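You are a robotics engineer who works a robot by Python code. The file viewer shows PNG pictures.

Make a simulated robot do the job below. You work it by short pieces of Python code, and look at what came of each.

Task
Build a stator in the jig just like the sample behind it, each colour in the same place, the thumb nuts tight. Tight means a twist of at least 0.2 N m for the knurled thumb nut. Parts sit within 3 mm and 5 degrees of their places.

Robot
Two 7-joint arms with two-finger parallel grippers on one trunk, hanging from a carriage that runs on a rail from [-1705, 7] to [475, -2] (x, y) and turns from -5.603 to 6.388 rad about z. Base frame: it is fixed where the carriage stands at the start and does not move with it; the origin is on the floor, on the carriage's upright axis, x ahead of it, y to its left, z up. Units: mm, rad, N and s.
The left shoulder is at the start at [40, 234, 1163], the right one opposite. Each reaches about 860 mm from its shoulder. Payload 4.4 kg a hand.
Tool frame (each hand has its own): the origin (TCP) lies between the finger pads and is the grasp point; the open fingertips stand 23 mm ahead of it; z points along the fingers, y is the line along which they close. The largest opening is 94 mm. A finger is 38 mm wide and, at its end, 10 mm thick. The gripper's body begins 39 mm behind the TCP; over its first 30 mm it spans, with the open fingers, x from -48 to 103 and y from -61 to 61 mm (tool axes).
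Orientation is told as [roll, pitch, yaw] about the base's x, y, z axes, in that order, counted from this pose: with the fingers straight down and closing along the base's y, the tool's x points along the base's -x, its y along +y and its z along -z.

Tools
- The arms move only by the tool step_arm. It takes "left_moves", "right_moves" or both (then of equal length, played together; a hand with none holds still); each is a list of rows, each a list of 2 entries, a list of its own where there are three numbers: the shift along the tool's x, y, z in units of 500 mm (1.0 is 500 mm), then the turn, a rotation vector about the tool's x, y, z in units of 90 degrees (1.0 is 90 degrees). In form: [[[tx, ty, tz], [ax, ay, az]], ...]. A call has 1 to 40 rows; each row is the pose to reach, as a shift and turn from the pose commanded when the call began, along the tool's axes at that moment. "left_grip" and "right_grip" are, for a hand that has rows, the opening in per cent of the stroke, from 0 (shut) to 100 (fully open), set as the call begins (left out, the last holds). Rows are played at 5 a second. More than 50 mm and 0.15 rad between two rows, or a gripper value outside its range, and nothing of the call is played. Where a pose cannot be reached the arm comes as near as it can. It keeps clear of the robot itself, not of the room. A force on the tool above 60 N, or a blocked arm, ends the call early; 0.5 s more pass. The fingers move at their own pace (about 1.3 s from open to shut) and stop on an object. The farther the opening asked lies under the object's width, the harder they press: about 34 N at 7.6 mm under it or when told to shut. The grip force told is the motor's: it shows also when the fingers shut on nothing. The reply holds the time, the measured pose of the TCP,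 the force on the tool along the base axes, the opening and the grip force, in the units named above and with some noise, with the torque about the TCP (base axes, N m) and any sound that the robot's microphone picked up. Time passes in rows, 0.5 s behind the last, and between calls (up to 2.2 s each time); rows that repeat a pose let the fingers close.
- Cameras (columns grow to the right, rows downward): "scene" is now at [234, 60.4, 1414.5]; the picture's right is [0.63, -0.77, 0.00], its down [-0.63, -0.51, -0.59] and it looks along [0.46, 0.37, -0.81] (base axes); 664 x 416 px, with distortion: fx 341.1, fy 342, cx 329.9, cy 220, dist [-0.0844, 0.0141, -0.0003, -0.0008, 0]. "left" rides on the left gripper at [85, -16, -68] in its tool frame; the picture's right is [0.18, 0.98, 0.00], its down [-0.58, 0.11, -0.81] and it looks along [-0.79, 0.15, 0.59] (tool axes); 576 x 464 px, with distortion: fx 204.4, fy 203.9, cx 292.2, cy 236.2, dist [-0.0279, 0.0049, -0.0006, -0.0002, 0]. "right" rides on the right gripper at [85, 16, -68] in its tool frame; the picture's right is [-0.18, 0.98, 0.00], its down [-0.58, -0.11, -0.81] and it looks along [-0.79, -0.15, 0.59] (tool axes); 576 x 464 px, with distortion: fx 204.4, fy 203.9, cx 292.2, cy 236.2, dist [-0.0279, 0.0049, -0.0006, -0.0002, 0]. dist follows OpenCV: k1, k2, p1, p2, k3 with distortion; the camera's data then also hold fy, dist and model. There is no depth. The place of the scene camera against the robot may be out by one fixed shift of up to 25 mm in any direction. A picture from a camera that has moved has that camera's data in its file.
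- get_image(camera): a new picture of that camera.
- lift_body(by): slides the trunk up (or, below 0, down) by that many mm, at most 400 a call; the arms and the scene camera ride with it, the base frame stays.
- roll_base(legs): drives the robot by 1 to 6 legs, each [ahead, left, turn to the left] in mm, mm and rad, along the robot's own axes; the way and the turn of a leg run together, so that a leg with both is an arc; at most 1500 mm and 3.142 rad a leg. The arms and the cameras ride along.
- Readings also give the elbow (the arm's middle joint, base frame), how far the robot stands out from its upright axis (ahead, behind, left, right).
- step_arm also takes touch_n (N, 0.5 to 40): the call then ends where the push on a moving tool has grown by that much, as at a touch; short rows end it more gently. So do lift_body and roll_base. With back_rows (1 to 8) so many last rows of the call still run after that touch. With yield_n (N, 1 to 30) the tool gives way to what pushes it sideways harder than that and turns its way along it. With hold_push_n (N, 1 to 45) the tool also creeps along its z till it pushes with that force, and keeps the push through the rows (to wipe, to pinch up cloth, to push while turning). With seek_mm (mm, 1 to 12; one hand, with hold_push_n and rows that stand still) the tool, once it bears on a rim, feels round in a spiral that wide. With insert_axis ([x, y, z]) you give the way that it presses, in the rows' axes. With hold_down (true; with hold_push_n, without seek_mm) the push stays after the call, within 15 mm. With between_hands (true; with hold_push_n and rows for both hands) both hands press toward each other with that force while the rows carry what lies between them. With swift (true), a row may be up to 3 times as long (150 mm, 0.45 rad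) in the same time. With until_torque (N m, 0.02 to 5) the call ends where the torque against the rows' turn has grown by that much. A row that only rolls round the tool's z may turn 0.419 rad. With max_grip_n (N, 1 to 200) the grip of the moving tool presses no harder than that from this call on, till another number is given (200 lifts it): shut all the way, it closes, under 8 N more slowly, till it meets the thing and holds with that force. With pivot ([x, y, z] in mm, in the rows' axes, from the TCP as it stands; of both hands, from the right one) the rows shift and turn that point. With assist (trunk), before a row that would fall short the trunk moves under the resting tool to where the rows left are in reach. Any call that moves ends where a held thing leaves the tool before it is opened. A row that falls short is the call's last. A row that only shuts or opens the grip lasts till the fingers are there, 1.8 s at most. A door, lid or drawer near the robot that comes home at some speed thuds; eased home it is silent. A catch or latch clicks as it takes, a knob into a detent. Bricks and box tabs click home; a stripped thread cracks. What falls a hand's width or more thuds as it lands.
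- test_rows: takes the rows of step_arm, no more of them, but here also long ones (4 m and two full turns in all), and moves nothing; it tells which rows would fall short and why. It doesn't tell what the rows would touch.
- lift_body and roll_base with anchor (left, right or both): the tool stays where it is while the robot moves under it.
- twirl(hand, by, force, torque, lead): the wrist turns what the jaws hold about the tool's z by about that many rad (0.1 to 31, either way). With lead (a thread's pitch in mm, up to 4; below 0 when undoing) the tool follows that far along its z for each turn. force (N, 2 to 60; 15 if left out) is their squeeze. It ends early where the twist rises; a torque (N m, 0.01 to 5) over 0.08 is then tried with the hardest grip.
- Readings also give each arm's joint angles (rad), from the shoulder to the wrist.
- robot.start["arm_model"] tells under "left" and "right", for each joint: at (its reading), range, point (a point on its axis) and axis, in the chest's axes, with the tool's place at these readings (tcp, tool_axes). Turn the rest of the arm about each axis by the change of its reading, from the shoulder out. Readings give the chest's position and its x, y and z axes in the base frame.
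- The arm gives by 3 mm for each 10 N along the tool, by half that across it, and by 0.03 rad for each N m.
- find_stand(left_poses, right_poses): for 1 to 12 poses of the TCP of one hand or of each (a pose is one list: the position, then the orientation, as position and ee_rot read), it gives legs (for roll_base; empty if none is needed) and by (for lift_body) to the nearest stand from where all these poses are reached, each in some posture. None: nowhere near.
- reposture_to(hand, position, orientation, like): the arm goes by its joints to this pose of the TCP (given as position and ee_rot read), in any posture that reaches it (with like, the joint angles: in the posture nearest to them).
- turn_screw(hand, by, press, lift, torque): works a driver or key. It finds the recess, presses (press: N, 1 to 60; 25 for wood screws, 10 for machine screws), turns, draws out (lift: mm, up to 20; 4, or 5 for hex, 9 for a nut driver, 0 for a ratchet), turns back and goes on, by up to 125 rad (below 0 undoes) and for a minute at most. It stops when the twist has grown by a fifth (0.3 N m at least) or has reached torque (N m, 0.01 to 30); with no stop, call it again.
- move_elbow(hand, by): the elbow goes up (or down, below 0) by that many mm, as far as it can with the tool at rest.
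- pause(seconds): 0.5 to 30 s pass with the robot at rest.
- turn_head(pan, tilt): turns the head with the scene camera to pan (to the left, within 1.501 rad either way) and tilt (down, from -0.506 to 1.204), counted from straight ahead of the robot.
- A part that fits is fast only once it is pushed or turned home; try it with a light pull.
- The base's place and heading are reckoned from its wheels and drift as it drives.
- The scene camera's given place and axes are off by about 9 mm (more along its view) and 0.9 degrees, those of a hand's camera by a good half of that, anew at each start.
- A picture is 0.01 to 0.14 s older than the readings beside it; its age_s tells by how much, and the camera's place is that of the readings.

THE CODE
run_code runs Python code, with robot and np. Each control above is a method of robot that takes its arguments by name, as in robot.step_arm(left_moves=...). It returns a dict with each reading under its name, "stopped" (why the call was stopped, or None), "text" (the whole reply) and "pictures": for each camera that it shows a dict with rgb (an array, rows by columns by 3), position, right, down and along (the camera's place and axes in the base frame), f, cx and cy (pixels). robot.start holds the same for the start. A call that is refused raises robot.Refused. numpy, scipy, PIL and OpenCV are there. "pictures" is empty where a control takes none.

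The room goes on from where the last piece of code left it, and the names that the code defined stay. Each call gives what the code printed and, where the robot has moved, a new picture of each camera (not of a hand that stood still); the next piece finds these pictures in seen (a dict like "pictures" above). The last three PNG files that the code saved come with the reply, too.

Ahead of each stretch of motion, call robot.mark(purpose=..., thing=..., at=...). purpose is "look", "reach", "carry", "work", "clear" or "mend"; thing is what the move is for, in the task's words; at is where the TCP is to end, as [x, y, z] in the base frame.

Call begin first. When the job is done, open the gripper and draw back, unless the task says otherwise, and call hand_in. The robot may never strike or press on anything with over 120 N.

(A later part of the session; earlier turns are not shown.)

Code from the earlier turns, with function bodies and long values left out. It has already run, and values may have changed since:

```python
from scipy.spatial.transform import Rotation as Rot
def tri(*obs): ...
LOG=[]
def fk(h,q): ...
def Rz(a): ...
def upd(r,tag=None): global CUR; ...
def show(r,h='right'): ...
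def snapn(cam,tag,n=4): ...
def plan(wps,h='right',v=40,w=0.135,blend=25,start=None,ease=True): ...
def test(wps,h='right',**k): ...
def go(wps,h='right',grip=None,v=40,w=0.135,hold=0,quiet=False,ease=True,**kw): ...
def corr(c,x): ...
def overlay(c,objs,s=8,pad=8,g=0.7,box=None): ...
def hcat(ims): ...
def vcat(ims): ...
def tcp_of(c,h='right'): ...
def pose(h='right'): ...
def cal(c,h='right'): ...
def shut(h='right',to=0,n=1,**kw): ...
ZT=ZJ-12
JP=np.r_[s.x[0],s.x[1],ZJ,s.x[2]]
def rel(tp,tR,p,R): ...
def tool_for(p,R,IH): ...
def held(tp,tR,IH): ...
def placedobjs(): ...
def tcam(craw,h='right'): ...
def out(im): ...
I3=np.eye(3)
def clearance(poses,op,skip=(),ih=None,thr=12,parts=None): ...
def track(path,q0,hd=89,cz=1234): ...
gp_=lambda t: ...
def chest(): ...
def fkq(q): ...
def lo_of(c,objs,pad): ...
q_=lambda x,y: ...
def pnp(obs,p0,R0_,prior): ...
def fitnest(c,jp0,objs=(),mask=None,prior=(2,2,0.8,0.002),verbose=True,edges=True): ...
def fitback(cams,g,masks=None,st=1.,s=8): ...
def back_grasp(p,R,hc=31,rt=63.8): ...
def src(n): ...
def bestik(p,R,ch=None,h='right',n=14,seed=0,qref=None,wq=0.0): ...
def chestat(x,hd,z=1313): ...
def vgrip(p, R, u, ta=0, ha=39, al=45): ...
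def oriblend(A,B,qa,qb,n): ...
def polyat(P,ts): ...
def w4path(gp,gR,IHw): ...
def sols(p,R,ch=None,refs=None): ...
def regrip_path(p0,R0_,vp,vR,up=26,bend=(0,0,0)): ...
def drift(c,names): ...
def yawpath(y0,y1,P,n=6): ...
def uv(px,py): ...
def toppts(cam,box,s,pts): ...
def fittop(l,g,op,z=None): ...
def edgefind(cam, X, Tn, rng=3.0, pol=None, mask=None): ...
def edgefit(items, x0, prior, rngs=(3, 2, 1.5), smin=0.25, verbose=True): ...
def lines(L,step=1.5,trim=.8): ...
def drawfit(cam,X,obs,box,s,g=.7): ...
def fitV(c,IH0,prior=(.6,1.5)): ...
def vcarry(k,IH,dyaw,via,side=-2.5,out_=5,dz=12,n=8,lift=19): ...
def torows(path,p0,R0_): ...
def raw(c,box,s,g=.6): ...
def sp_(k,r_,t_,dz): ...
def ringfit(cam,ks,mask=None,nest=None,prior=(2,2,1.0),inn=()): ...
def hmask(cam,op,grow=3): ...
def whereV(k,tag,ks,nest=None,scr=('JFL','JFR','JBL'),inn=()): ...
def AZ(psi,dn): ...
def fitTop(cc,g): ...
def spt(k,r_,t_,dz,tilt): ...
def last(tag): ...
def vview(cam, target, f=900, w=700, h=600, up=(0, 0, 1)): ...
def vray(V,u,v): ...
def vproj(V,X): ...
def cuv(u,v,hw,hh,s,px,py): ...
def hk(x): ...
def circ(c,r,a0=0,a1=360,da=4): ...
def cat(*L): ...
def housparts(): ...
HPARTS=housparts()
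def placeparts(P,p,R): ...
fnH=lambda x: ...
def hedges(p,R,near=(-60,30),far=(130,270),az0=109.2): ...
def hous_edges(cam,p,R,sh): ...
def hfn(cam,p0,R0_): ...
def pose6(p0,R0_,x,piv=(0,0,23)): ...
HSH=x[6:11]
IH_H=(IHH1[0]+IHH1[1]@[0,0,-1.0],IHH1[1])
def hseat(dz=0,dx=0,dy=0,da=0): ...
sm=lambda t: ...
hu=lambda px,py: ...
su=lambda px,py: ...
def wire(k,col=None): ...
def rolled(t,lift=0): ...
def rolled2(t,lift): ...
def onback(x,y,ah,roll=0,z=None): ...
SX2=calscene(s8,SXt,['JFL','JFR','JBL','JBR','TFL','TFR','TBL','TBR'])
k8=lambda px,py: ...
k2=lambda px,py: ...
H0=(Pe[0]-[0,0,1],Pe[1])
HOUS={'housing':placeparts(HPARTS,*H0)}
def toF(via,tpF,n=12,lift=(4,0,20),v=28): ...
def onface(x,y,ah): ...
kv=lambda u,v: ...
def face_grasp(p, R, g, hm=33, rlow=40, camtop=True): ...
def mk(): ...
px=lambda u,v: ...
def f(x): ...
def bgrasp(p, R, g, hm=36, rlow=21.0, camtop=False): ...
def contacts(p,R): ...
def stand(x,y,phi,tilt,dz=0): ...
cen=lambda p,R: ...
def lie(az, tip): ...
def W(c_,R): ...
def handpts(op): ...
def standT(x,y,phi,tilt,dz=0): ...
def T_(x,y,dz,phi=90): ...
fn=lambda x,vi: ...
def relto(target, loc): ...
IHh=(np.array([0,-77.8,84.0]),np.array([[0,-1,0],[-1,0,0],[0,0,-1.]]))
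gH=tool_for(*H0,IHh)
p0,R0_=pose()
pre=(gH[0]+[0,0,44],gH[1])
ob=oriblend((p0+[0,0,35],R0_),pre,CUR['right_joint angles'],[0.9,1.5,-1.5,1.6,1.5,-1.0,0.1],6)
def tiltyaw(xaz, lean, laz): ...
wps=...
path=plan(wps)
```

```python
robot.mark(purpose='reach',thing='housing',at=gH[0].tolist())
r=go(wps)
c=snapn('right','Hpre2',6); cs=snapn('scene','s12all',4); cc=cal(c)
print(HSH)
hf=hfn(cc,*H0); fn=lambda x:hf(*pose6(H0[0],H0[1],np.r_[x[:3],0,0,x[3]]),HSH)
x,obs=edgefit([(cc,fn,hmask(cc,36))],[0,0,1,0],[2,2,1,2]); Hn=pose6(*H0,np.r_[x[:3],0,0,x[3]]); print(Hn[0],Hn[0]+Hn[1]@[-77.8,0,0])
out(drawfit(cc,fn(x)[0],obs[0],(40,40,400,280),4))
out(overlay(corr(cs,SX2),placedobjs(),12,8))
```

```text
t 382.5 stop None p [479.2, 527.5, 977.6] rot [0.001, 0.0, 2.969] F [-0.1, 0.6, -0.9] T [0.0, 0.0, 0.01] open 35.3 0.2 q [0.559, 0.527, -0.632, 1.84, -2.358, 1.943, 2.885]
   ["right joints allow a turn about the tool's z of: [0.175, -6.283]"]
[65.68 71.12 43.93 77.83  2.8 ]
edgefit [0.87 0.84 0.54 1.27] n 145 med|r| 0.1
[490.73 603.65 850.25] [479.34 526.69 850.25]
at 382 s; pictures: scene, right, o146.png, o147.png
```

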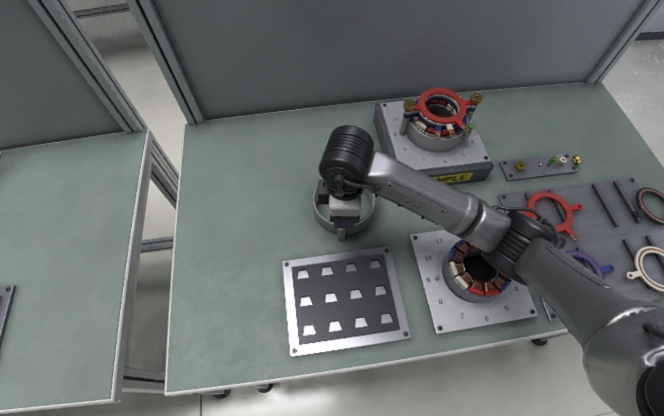

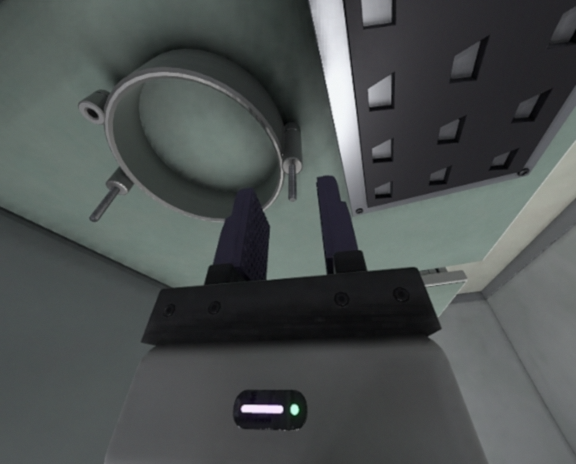

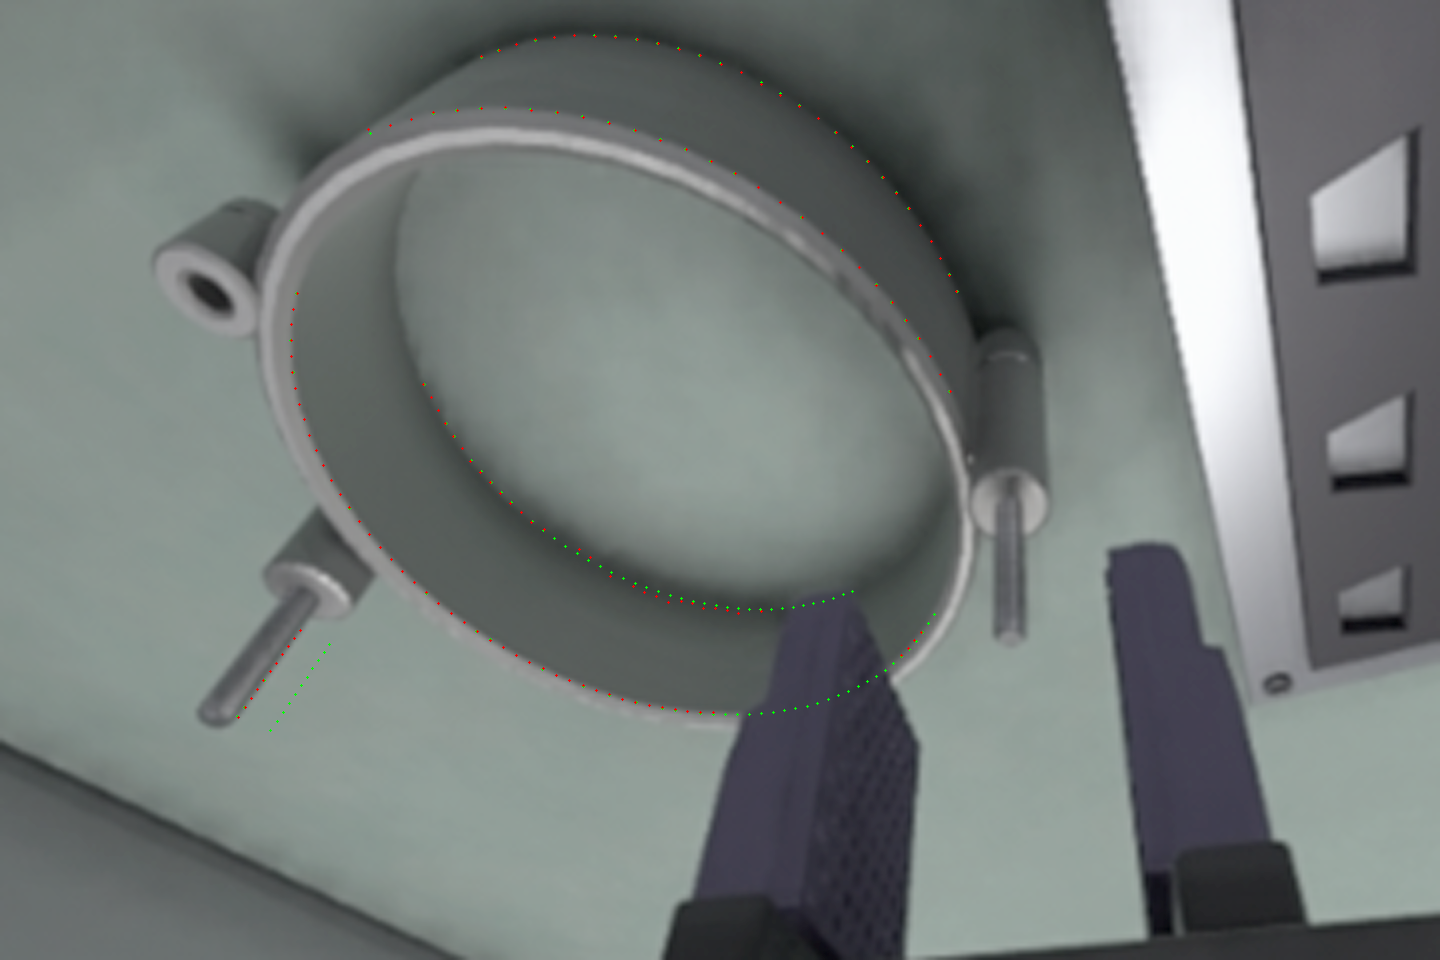

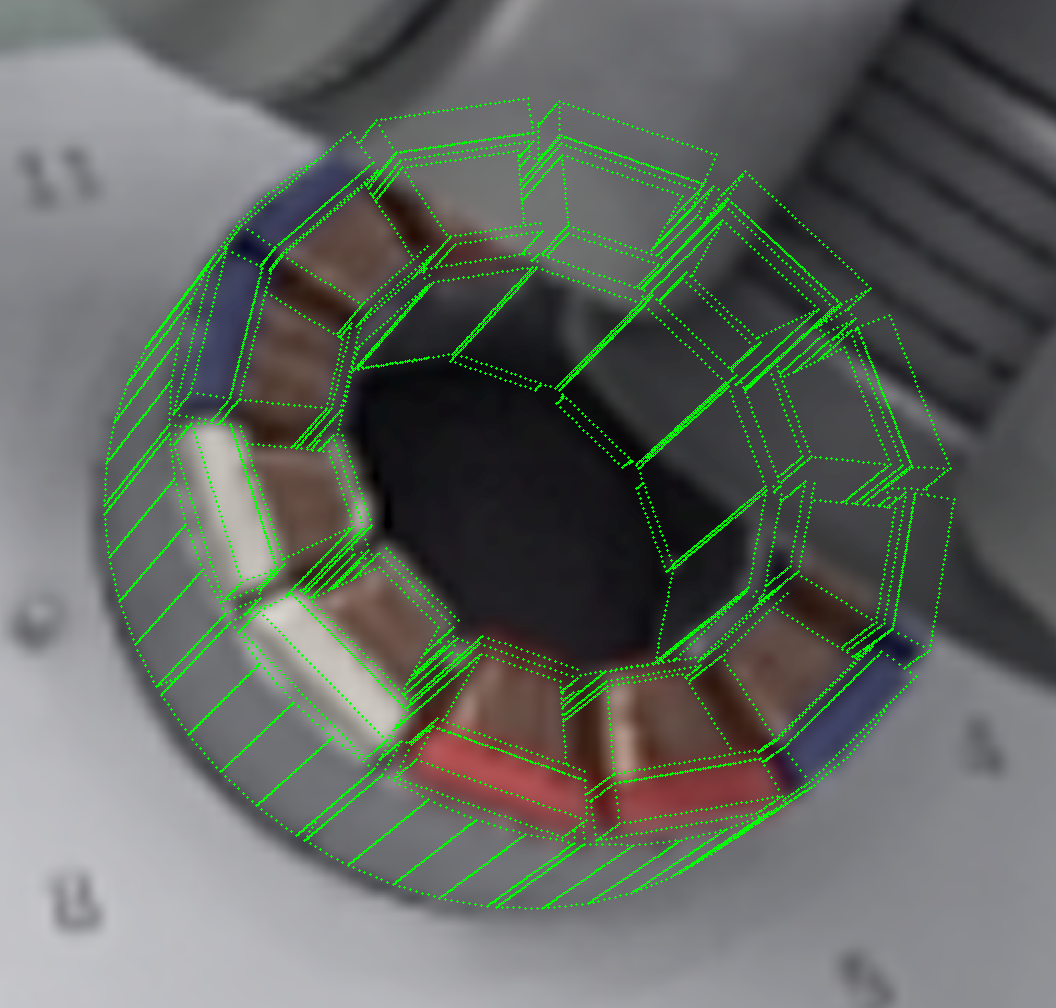

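```python
print(CUR['text'])
q=np.array(CUR['right_joint angles']); cp,hd=chest(); a,b,J=fk('right',q); print([(Rz(hd)@np.array(j)+cp).round(0).tolist() for j in J])
out(raw(cs,(400,170,664,416),5,.7))
```

```text
time: 382.5
left_position: [-41.3, 122.8, 1242.8]
left_ee_rot: [0.001, 0.0, 1.977]
left_force: [0.4, 0.4, -0.7]
left_ft_torque: [-0.01, -0.02, 0.01]
left_opening: 93.9
left_grip_force: 0.1
left_joint angles: [-0.03, 1.52, 0.384, 2.292, 1.772, -1.869, 0.742]
left_elbow: [-115.2, -180.6, 1303.4]
right_position: [479.2, 527.5, 977.6]
right_ee_rot: [0.001, 0.0, 2.969]
right_force: [-0.1, 0.6, -0.9]
right_ft_torque: [0.0, 0.0, 0.01]
right_opening: 35.3
right_grip_force: 0.2
right_joint angles: [0.559, 0.527, -0.632, 1.84, -2.358, 1.943, 2.885]
right_elbow: [752.7, 376.4, 1039.0]
right joints allow a turn about the tool's z of: [0.175, -6.283]
trunk travel left (down, up): [-448.0, 322.0]
robot x, y, heading: [469.8, -1.5, 1.975]
stands out: [538.0, 94.0, 682.0, 489.0]
chest position: [472.0, -2.0, 1310.5]
chest axes: [[-0.3938, 0.9192, -0.0001], [-0.9192, -0.3938, 0.0], [0.0, 0.0001, 1.0]]
head pan, tilt: [-0.55, 1.098]
[[605.0, 98.0, 1310.0], [672.0, 127.0, 1310.0], [703.0, 197.0, 1228.0], [752.0, 377.0, 1042.0], [666.0, 441.0, 1059.0], [478.0, 526.0, 1140.0], [478.0, 526.0, 1085.0]]
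at 382 s; pictures: o148.png
```

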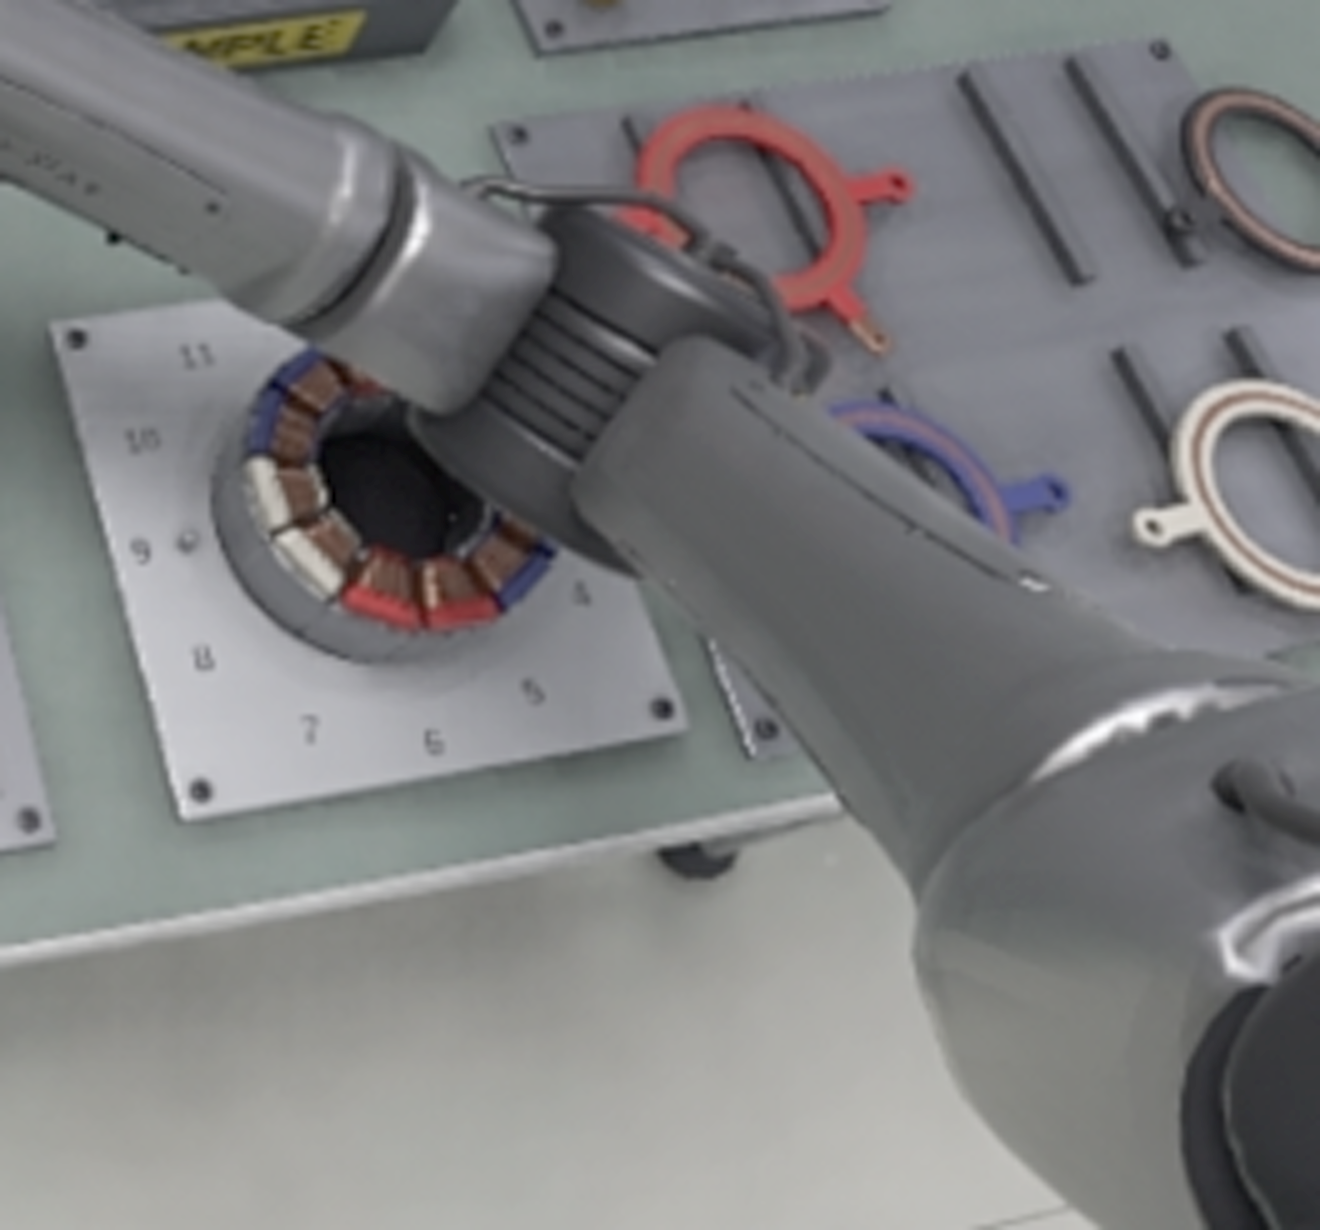

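```python
p0,R0_=pose()
robot.mark(purpose='reach',thing='housing',at=gH[0].tolist())
rows=[[[0,0,-min(i+1,4)*1.5/500],[0,0,-a/90]] for i,a in enumerate([5,15,30,48,68,90,112,132,150,165,175,180])]
r=upd(robot.step_arm(right_moves=rows,right_grip=22/94*100)); show(r); print(r['right_elbow'])
r=upd(robot.move_elbow(hand='right',by=float(1270-r['right_elbow'][2]))); show(r); print(r['right_elbow'])
```

```text
t 385.3 stop None p [477.5, 526.1, 984.2] rot [-0.005, -0.002, -0.165] F [0.4, -0.5, 0.6] T [0.03, -0.01, 0.0] open 22.4 0.2 q [0.972, 0.77, -1.241, 1.848, -1.998, 1.583, 0.005]
   ["right joints allow a turn about the tool's z of: [3.316, -3.142]"]
[795.2, 447.1, 1155.7]
t 386.9 stop None p [477.4, 526.2, 983.7] rot [-0.005, -0.002, -0.171] F [-0.3, -0.7, -0.3] T [0.05, -0.03, 0.01] open 22.4 0.0 q [1.496, 0.763, -1.943, 1.85, -1.747, 1.182, 0.134]
[774.3, 488.8, 1274.0]
at 387 s; pictures: scene, right
```

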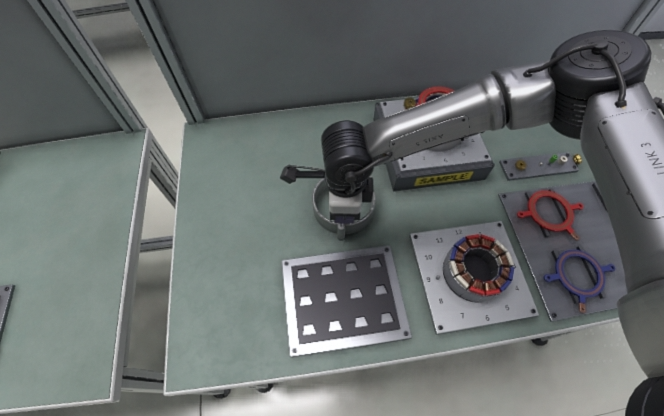

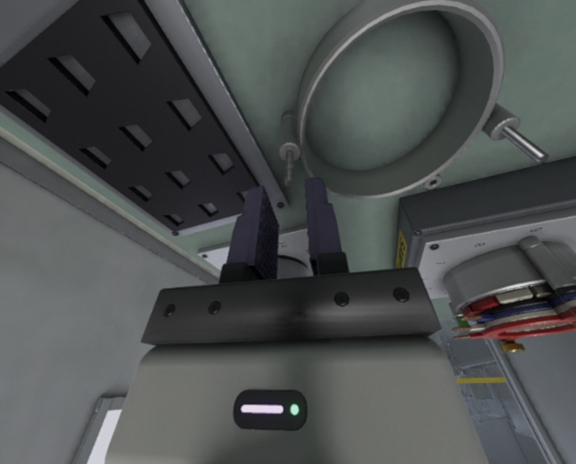

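```python
c2=snapn('right','Hpre3',6); cs=snapn('scene','s12all2',4); cc2=cal(c2); cc1=cal(last('Hpre2'))
def sil(o,c,r,h0,h1,n):
    v=o[:2]-np.array(c[:2]); d=np.linalg.norm(v); v/=d; X=[]
    for s in (1,-1):
        nn=np.array([-v[1],v[0]])*s; pt=np.array(c[:2])+r*(nn*np.sqrt(1-(r/d)**2)+v*r/d)
        X+=[[pt[0],pt[1],h] for h in np.linspace(h0,h1,n)]
    return np.array(X),np.tile([0,0,1.],(len(X),1))
def hfn2(cam,p0,R0_,near=True):
    f0=hfn(cam,p0,R0_); o=R0_.T@(np.array(cam['position'])-p0)
    X,T=f0(np.zeros(3),I3,HSH)
    if near:
        a=sil(o,[-77.83,0],2.8,68,88,8); b=sil(o,[-77.83,0],7.9,16,50,10); X=np.vstack([X,a[0],b[0]]); T=np.vstack([T,a[1],b[1]])
    return lambda p,R:(X@R.T+p,T@R.T)
# first guess of the yaw from the stud tips
tipF=tri((cc1,(95-.4,219-.3)),(cc2,(544,158)))[0]; tipN=tri((cc1,(292.3,199)),(cc2,(288.5,183)))[0]; print(tipF,tipN)
yaw=np.arctan2(*(tipF-tipN)[1::-1]); print(np.degrees(yaw)); Hg=(np.r_[((tipF+tipN)/2)[:2],ZT+1],Rz(yaw))
for cam,op in ((cc1,36),(cc2,23)):
    hf=hfn2(cam,*Hg); fn=lambda x:hf(*pose6(*Hg,np.r_[x[:3],0,0,x[3]]))
    x,obs=edgefit([(cam,fn,hmask(cam,op))],[0,0,0,0],[2,2,1,2]); Hn=pose6(*Hg,np.r_[x[:3],0,0,x[3]]); print(Hn[0],Hn[0]+Hn[1]@[-77.8,0,0],np.degrees(np.arctan2(Hn[1][1,0],Hn[1][0,0])))
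out(drawfit(cc2,fn(x)[0],obs[0],(250,0,576,230),4))
out(overlay(corr(cs,SX2),placedobjs(),12,8))
```

```text
[508.67 677.25 944.37] [473.51 526.82 944.9 ]
76.84593244589662
edgefit [ 1.48  0.71 -0.47  0.03] n 190 med|r| 0.1
[490.73 603.64 850.24] [473.07 527.87 850.24] 76.88029603119438
edgefit [ 0.   -0.82  0.35 -0.07] n 184 med|r| 0.12
[491.89 601.85 851.06] [474.09 526.12 851.06] 76.77332463343708
at 387 s; pictures: o149.png, o150.png
```

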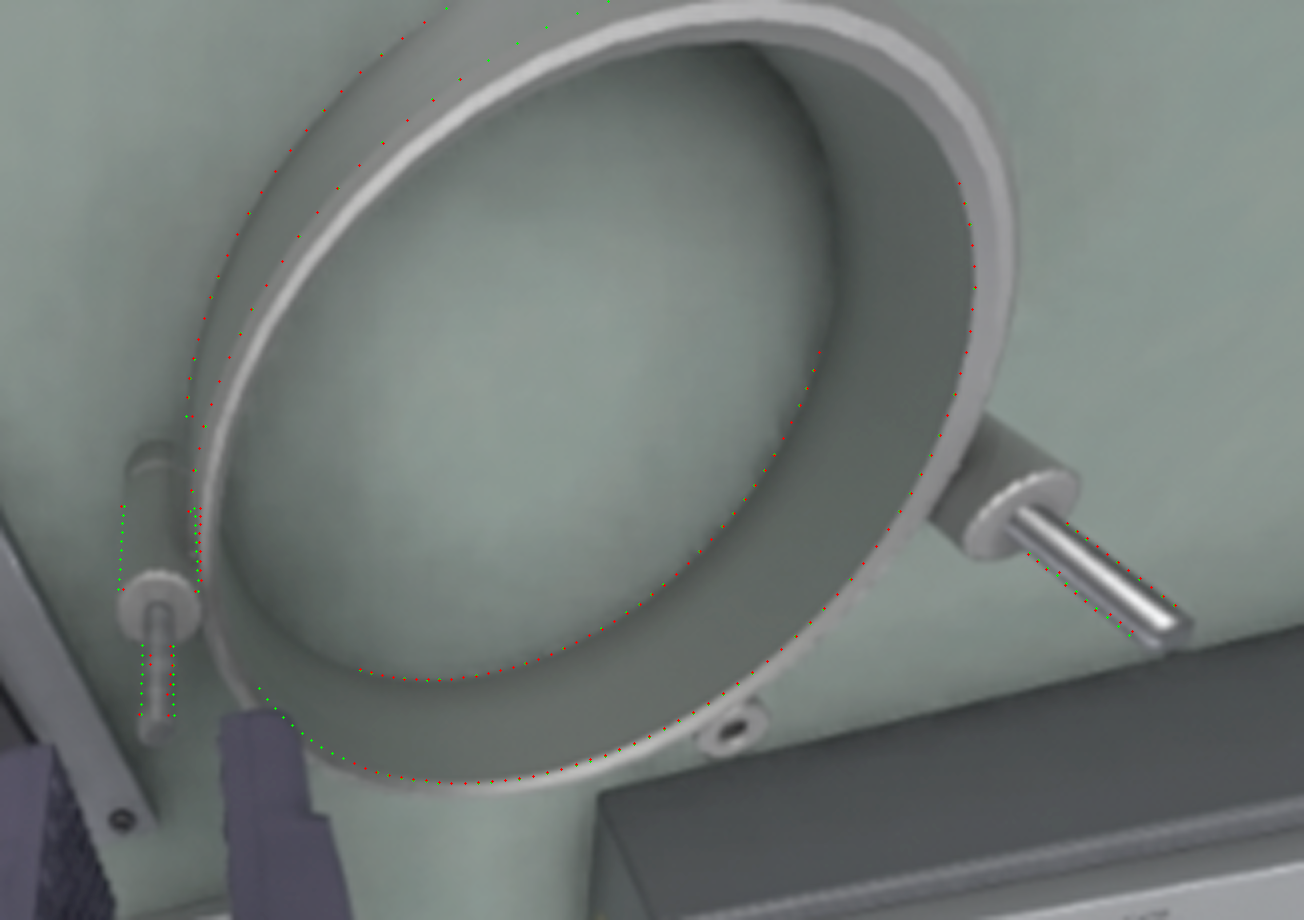

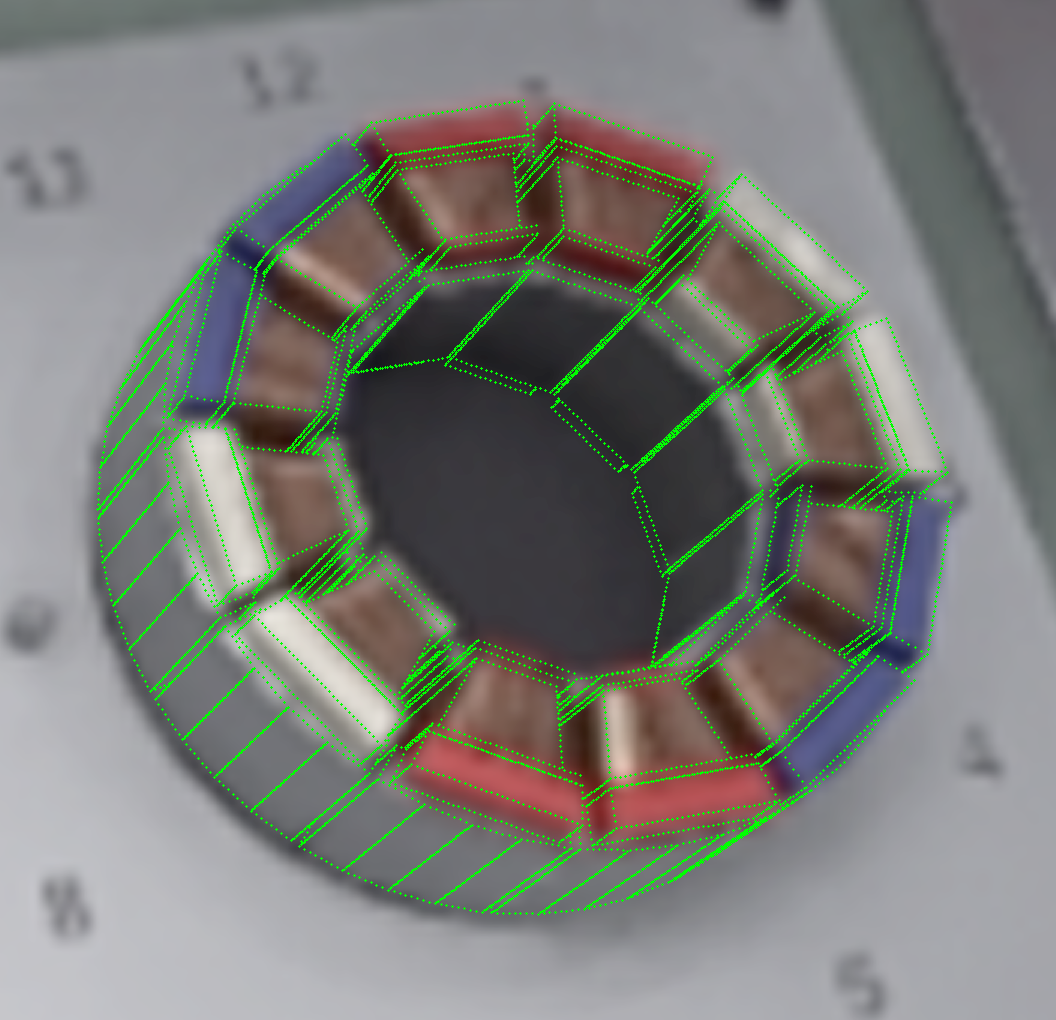

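```python
H0=(np.r_[Hn[0][:2],ZT],Hn[1]); HOUS['housing']=placeparts(HPARTS,*H0)
IHh=(np.array([0,77.83,84.0]),np.array([[0,1,0],[1,0,0],[0,0,-1.]]))
gH=tool_for(*H0,IHh)
robot.mark(purpose='reach',thing='housing',at=gH[0].tolist())
r=go([(gH[0]+[0,0,30],gH[1],12),(gH[0],gH[1],10)]); print(r['right_elbow'])
c=snapn('right','Hpre4',5); cc=cal(c)
hf=hfn2(cc,*Hn,near=False); fn=lambda x:hf(*pose6(*Hn,np.r_[x[:3],0,0,x[3]]))
x,obs=edgefit([(cc,fn,hmask(cc,23))],[0,0,0,0],[2,2,1,.3]); Hn2=pose6(*Hn,np.r_[x[:3],0,0,x[3]]); print(rel(*tcp_of(c),*Hn2))
out(drawfit(cc,fn(x)[0],obs[0],(220,0,576,290),3))
```

```text
t 388.5 stop None p [473.7, 526.4, 934.5] rot [0.0, -0.003, -0.229] F [-0.5, 0.3, 0.0] T [0.02, 0.0, 0.03] open 22.4 0.1 q [1.4, 0.719, -1.955, 1.768, -1.817, 1.117, 0.194]
   ["right joints allow a turn about the tool's z of: [2.793, -3.142]"]
[761.3, 488.1, 1244.9]
edgefit [ 1.25 -0.06  0.89  0.  ] n 142 med|r| 0.19
(array([ 0.04, 77.28, 82.4 ]), array([[-0.,  1., -0.],
       [ 1.,  0.,  0.],
       [ 0., -0., -1.]]))
at 389 s; pictures: scene, right, o151.png
```

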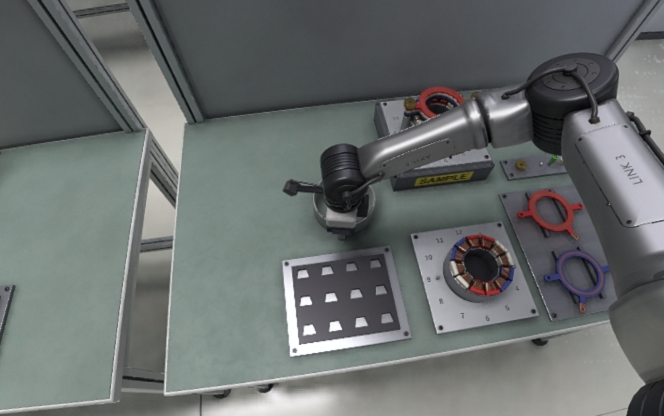

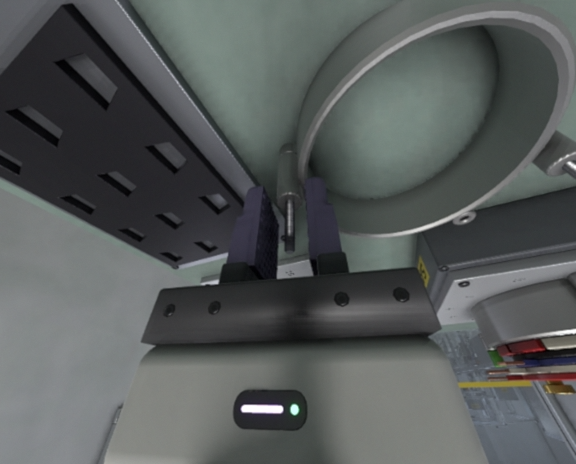

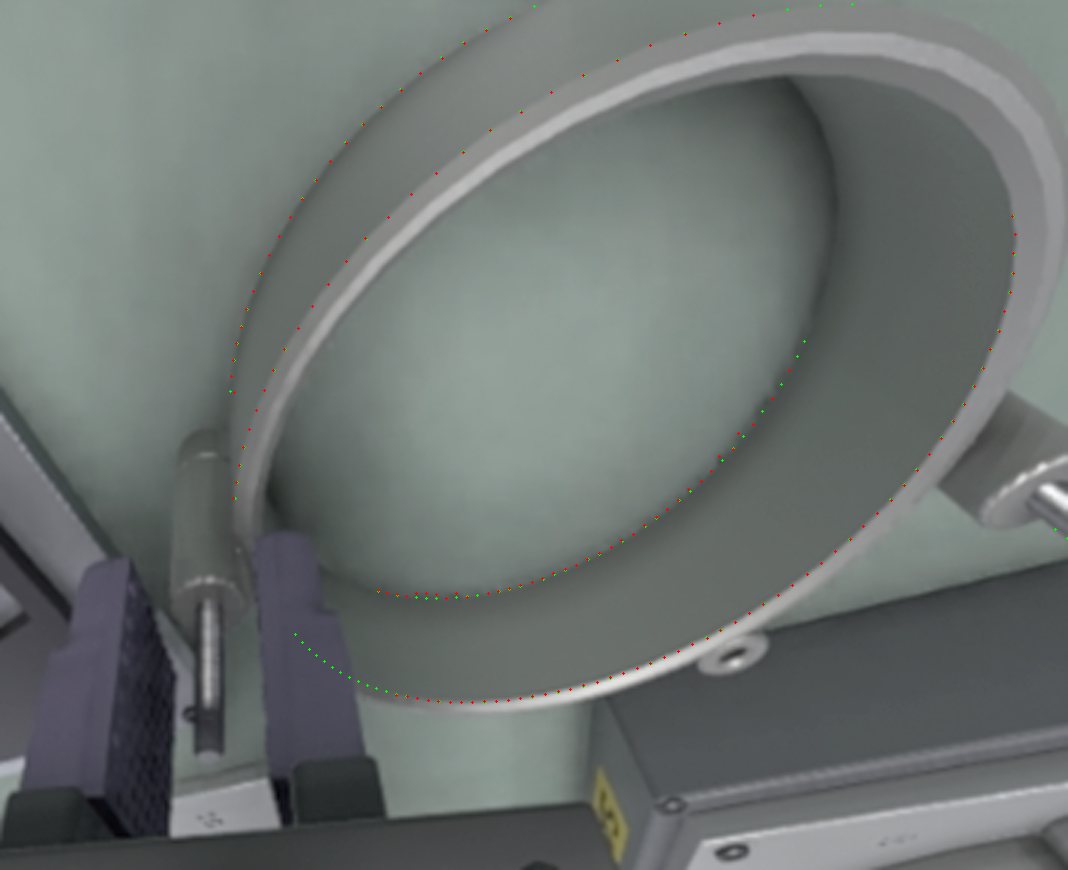

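```python
r=shut()
c0=snapn('right','Hgrip2',5); tp,tR=tcp_of(c0); zg=tp[2]
robot.mark(purpose='carry',thing='housing',at=tool_for(*hseat(0),IHh)[0].tolist())
r=go([(tp+[0,0,8],tR,4),(tp+[-4,-6,79],tR,9)]); print(r['right_elbow'])
c=snapn('right','Hup2',5)
out(hcat([raw(c0,(220,0,576,290),2.2,.7),raw(c,(220,0,576,290),2.2,.7)]))
```

```text
t 389.5 stop None p [473.7, 526.3, 934.5] rot [-0.001, -0.003, -0.229] F [0.6, -0.4, 1.0] T [0.05, -0.01, 0.03] open 5.5 33.9 q [1.4, 0.719, -1.955, 1.768, -1.817, 1.117, 0.194]
   ["right joints allow a turn about the tool's z of: [2.793, -3.142]"]
t 392.2 stop None p [470.0, 521.8, 1012.1] rot [-0.001, -0.003, -0.229] F [-0.7, -1.1, -4.0] T [-0.3, 0.06, -0.03] open 5.5 33.8 q [1.541, 0.763, -1.916, 1.894, -1.714, 1.234, 0.22]
   ["right joints allow a turn about the tool's z of: [2.793, -3.142]"]
[774.7, 487.8, 1285.5]
at 392 s; pictures: scene, right, o152.png
```

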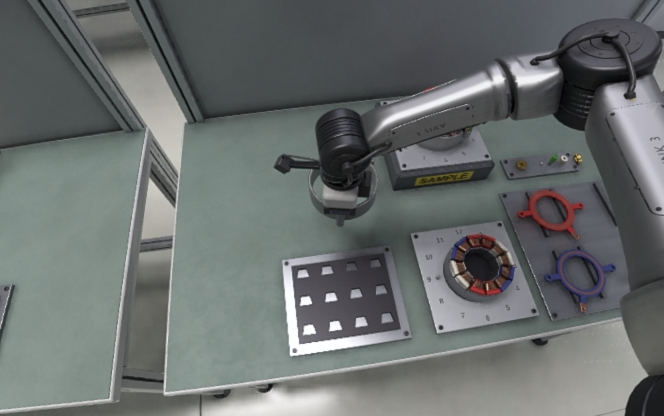

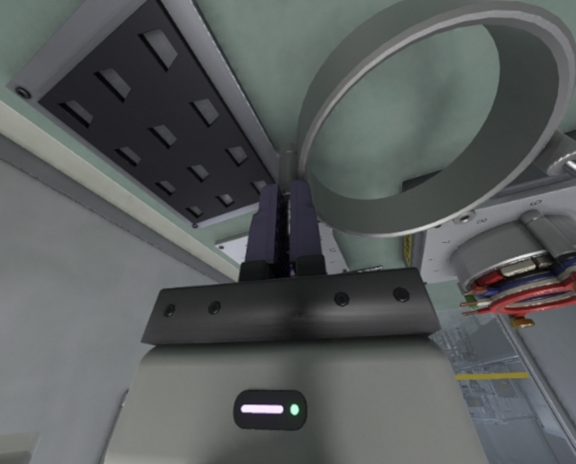

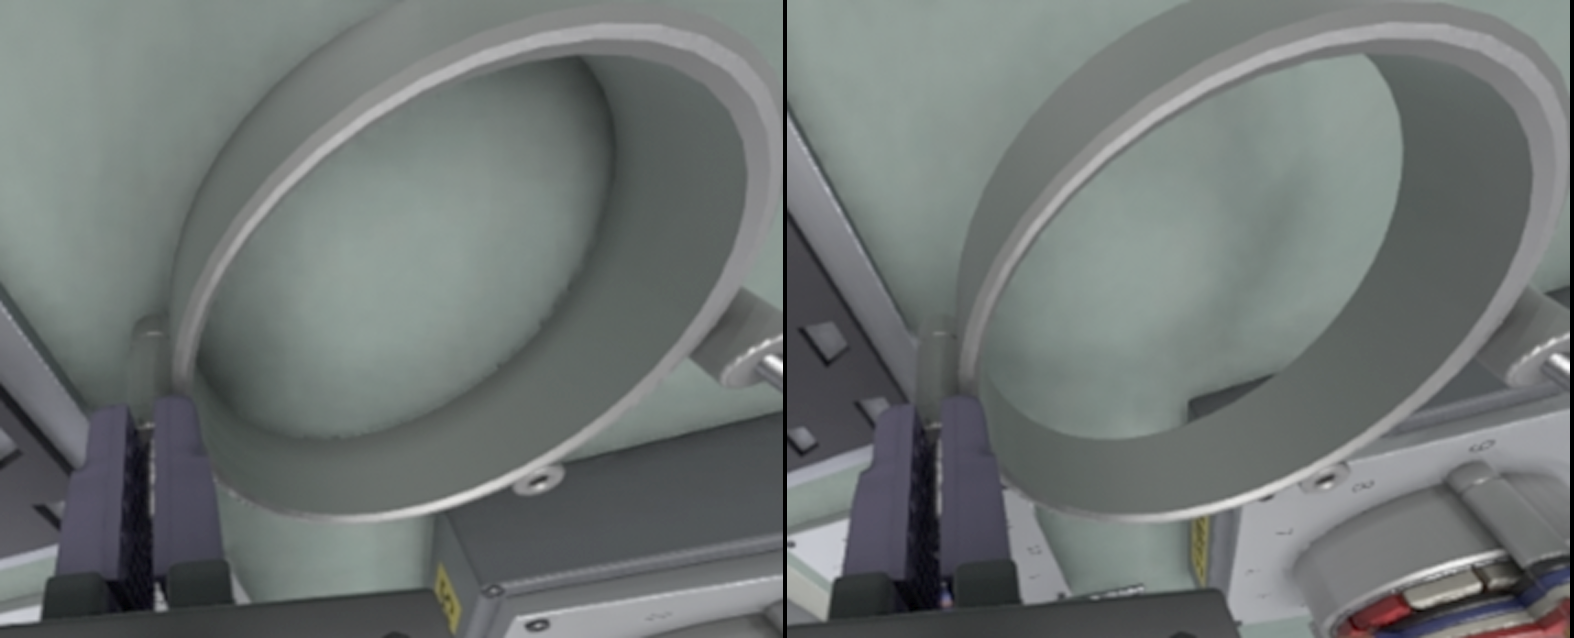

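```python
def inhandH(c,g=None,show_=True):
    g=g or IHh; tc=tcam(c); g1=(g[0]-[0,0,1.3],g[1]); hf=hfn2(tc,*g1,near=False)
    o=g1[1].T@(np.array(tc['position'])-g1[0]); bX,bT=cat(sil(o,[77.83,0],7.9,47,55,5),sil(o,[-77.83,0],7.9,4,40,10))
    def fn(x):
        p,R=pose6(*g1,x,piv=(-77.8,0,70)); X,T=hf(p,R); return np.vstack([X,bX@R.T+p]),np.vstack([T,bT@R.T])
    m=hmask(cal(c),6); m[:,572:]=True; m[:3]=True
    x,obs=edgefit([(tc,fn,m)],np.zeros(6),[.15,1,1,.7,.7,1.5]); p,R=pose6(*g1,x,piv=(-77.8,0,70))
    if show_: out(drawfit(tc,fn(x)[0],obs[0],(250,0,576,260),4))
    return p+R@[0,0,-1.3],R
IH1=inhandH(c); print(IH1); IH0=inhandH(c0,show_=False); print(IH0)
tp,tR=tcp_of(c); print(held(tp,tR,IH1))
def HT(x,y,z,yaw): return tool_for(np.array([x,y,z]),Rz(np.radians(yaw)),IHh)
wps=[HT(505,545,930,58),HT(535,470,930,28),HT(572,412,930,2)]
path=plan(wps,v=22,w=.075); print(len(path)); clearance(path,6,skip=('housing',),ih=IHh,parts=HPARTS,thr=25)
print(track(path+[HT(737,397,930,0),HT(737,397,862,0)],CUR['right_joint angles'],hd=np.degrees(1.975),cz=chest()[0][2]).round(2)[[0,5,10,15,-3,-2,-1]])
```

```text
edgefit [-0.24  0.76  0.18  0.19  0.01 -0.7 ] n 167 med|r| 0.19
(array([ 0.03, 77.58, 83.84]), array([[-0.01,  1.  , -0.  ],
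       [ 1.  ,  0.01,  0.  ],
       [ 0.  , -0.  , -1.  ]]))
edgefit [-0.22  0.41  0.32  0.26 -0.07 -0.48] n 156 med|r| 0.1
(array([ 0.07, 77.7 , 83.58]), array([[-0.01,  1.  , -0.  ],
       [ 1.  ,  0.01, -0.  ],
       [-0.  , -0.  , -1.  ]]))
(array([486.72, 596.46, 927.83]), array([[ 0.24, -0.97,  0.  ],
       [ 0.97,  0.24,  0.  ],
       [-0.  ,  0.  ,  1.  ]]))
19
{('held', 'p9'): (17.3, 18), ('held', 'p10'): (14.2, 18)}
[[   1.54    0.76   -1.92    1.9    -1.72    1.23    0.26    0.   1286.67]
 [   1.52    0.76   -1.9     2.03   -1.78    1.26    0.77    0.01 1281.41]
 [   1.49    0.76   -1.88    2.13   -1.83    1.29    1.24    0.01 1273.03]
 [   1.45    0.81   -1.87    2.22   -1.87    1.32    1.66    0.   1265.04]
 [   1.43    0.84   -1.86    2.26   -1.9     1.34    1.84    0.   1261.57]
 [   1.42    1.38   -1.92    2.45   -1.99    1.28    1.54    0.03 1281.61]
 [   1.28    1.3    -2.      2.33   -2.15    1.14    1.59    0.01 1258.51]]
at 392 s; pictures: o153.png
```

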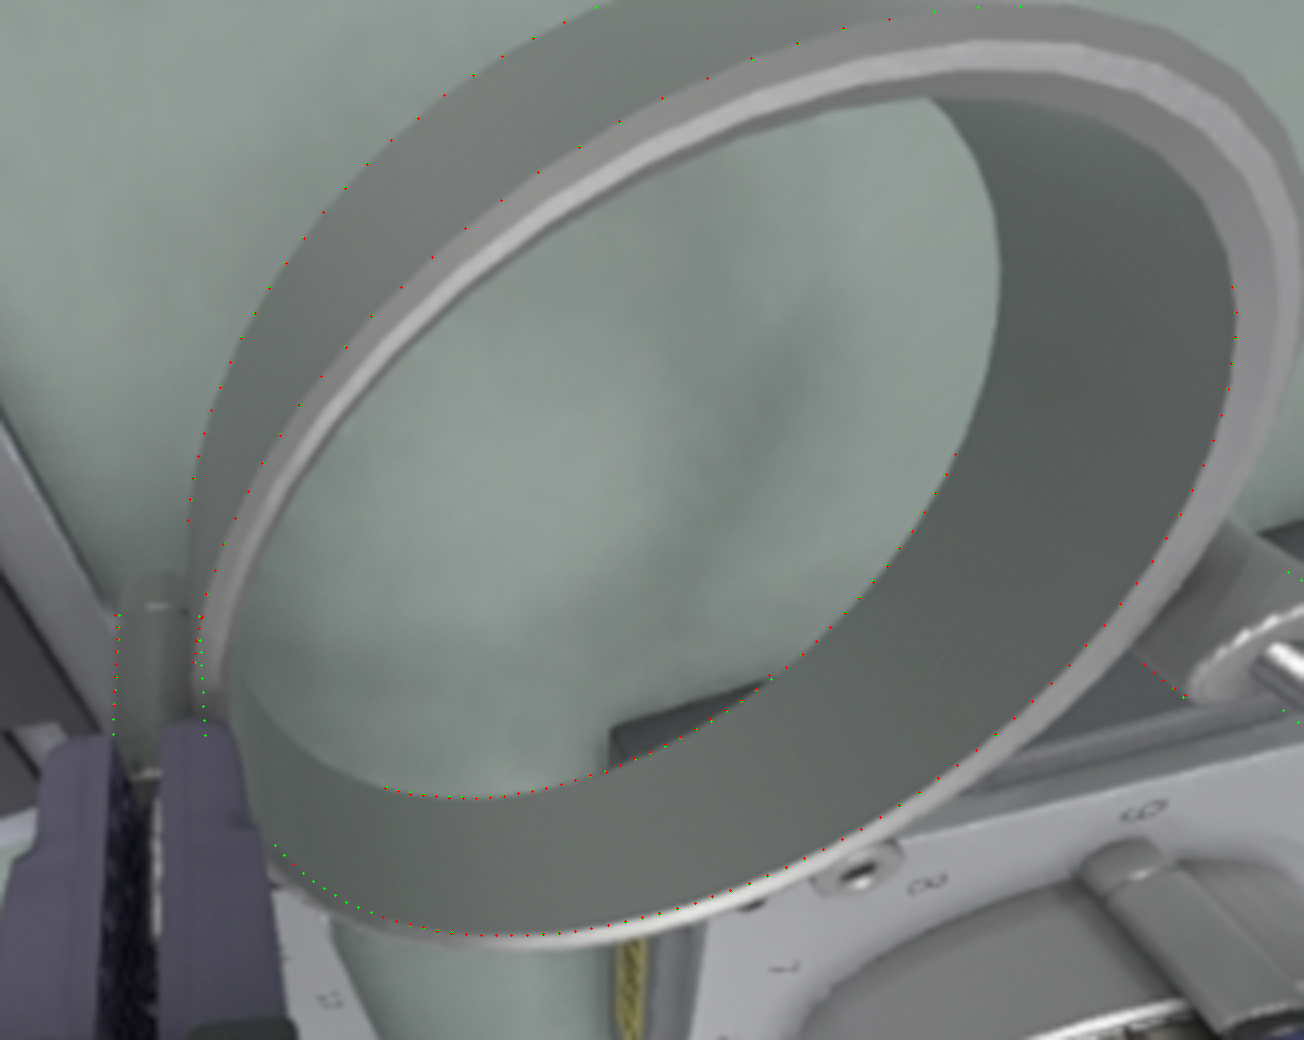

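```python
r=go(wps,v=22,w=.075); print(r['right_elbow'])
c=snapn('right','Hway',5); IH2=inhandH(c); print(IH2); tp,tR=tcp_of(c); print(held(tp,tR,IH2))
wps=[HT(737.3,397.4,928,JP[3]*57.3)]; r_=test(wps,v=20)
```

```text
t 396.5 stop None p [494.7, 409.6, 1015.2] rot [0.001, 0.0, -1.539] F [-0.6, 0.1, -4.0] T [0.0, 0.3, 0.01] open 5.5 33.7 q [1.424, 0.843, -1.847, 2.26, -1.899, 1.342, 1.843]
   ["right joints allow a turn about the tool's z of: [1.222, -5.061]"]
[804.5, 475.7, 1258.6]
edgefit [-0.3   2.33  0.19  0.3  -0.01 -0.87] n 168 med|r| 0.19
(array([ 1.51, 77.53, 83.8 ]), array([[-0.02,  1.  , -0.01],
       [ 1.  ,  0.02, -0.  ],
       [-0.  , -0.01, -1.  ]]))
(array([571.67, 414.01, 931.35]), array([[ 1.  , -0.02,  0.  ],
       [ 0.02,  1.  , -0.01],
       [-0.  ,  0.01,  1.  ]]))
10 rows: every row is in reach
at 396 s; pictures: scene, right, o154.png
```

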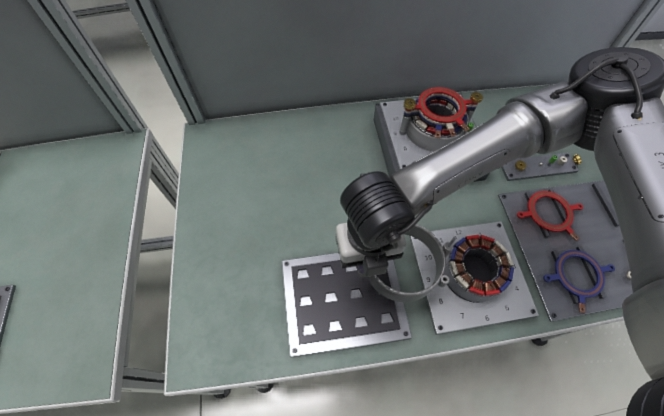

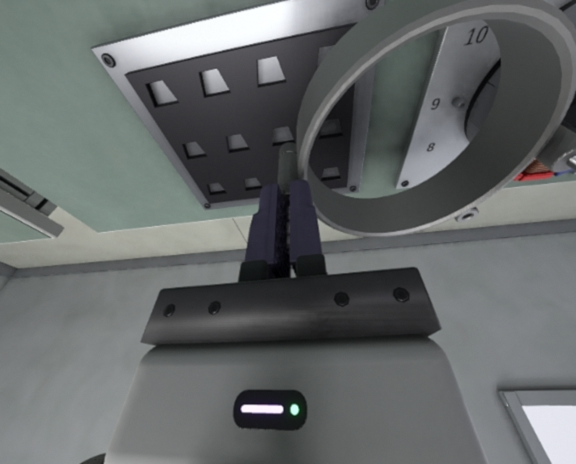

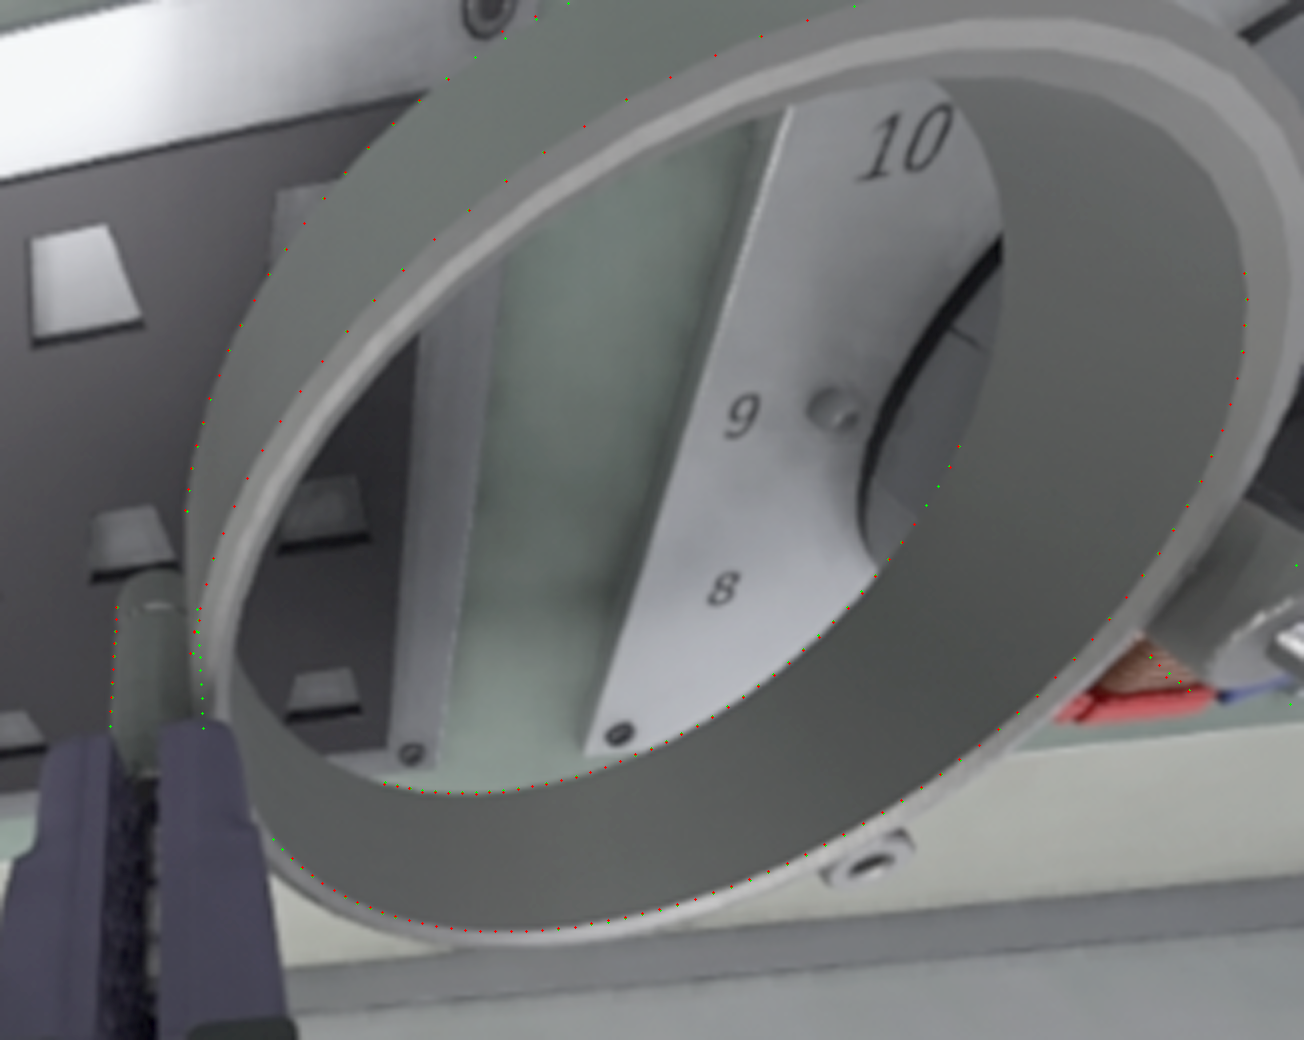

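```python
def inhandH(c,g=np.zeros(6),show_=True):
    tc=tcam(c); g1=(np.array([0.05,77.7,83.6-1.3]),IHh[1]); P=lambda x:pose6(*g1,x,piv=(-77.8,0,75)); hf=hfn2(tc,*P(g),near=False)
    o=g1[1].T@(np.array(tc['position'])-g1[0]); bX,bT=sil(o,[-77.83,0],7.9,4,40,10)
    def fn(x):
        p,R=P(x); X,T=hf(p,R); return np.vstack([X,bX@R.T+p]),np.vstack([T,bT@R.T])
    m=hmask(cal(c),6); m[:,560:]=True; m[:3]=True
    x,obs=edgefit([(tc,fn,m)],g,[.15,.1,.5,.4,.4,3]); p,R=P(x)
    if show_: out(drawfit(tc,fn(x)[0],obs[0],(250,0,576,260),4))
    return (p+R@[0,0,-1.3],R),x
IH2,xh=inhandH(c,np.array([0,0,0,0,0,1.]),False); print(IH2[0])
T=tool_for(*hseat(66.5),(IH2[0],IHh[1]@Rz(np.radians(xh[5]))))
r=go([T],v=20); print(r['right_elbow'])
c=snapn('right','Hov2',5); IH3,xh=inhandH(c,xh,False); print(IH3[0])
cc=cal(c); im=overlay(cc,placedobjs(),4,box=(200,0,576,270)); out(im)
```

```text
edgefit [-0.12  0.03 -0.13  0.31  0.04  0.77] n 157 med|r| 0.19
[ 1.53 77.52 83.79]
t 398.7 stop None p [660.0, 395.9, 1011.7] rot [0.002, 0.002, -1.583] F [0.0, 0.0, -4.1] T [-0.01, 0.33, 0.0] open 5.5 33.9 q [1.375, 1.381, -1.908, 2.442, -2.016, 1.271, 1.553]
   ["right joints allow a turn about the tool's z of: [1.396, -4.538]"]
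[966.5, 360.7, 1284.2]
edgefit [-0.16  0.08 -0.49  0.23 -0.11  0.51] n 137 med|r| 0.19
[ 1.12 77.67 83.94]
at 399 s; pictures: scene, right, o155.png
```

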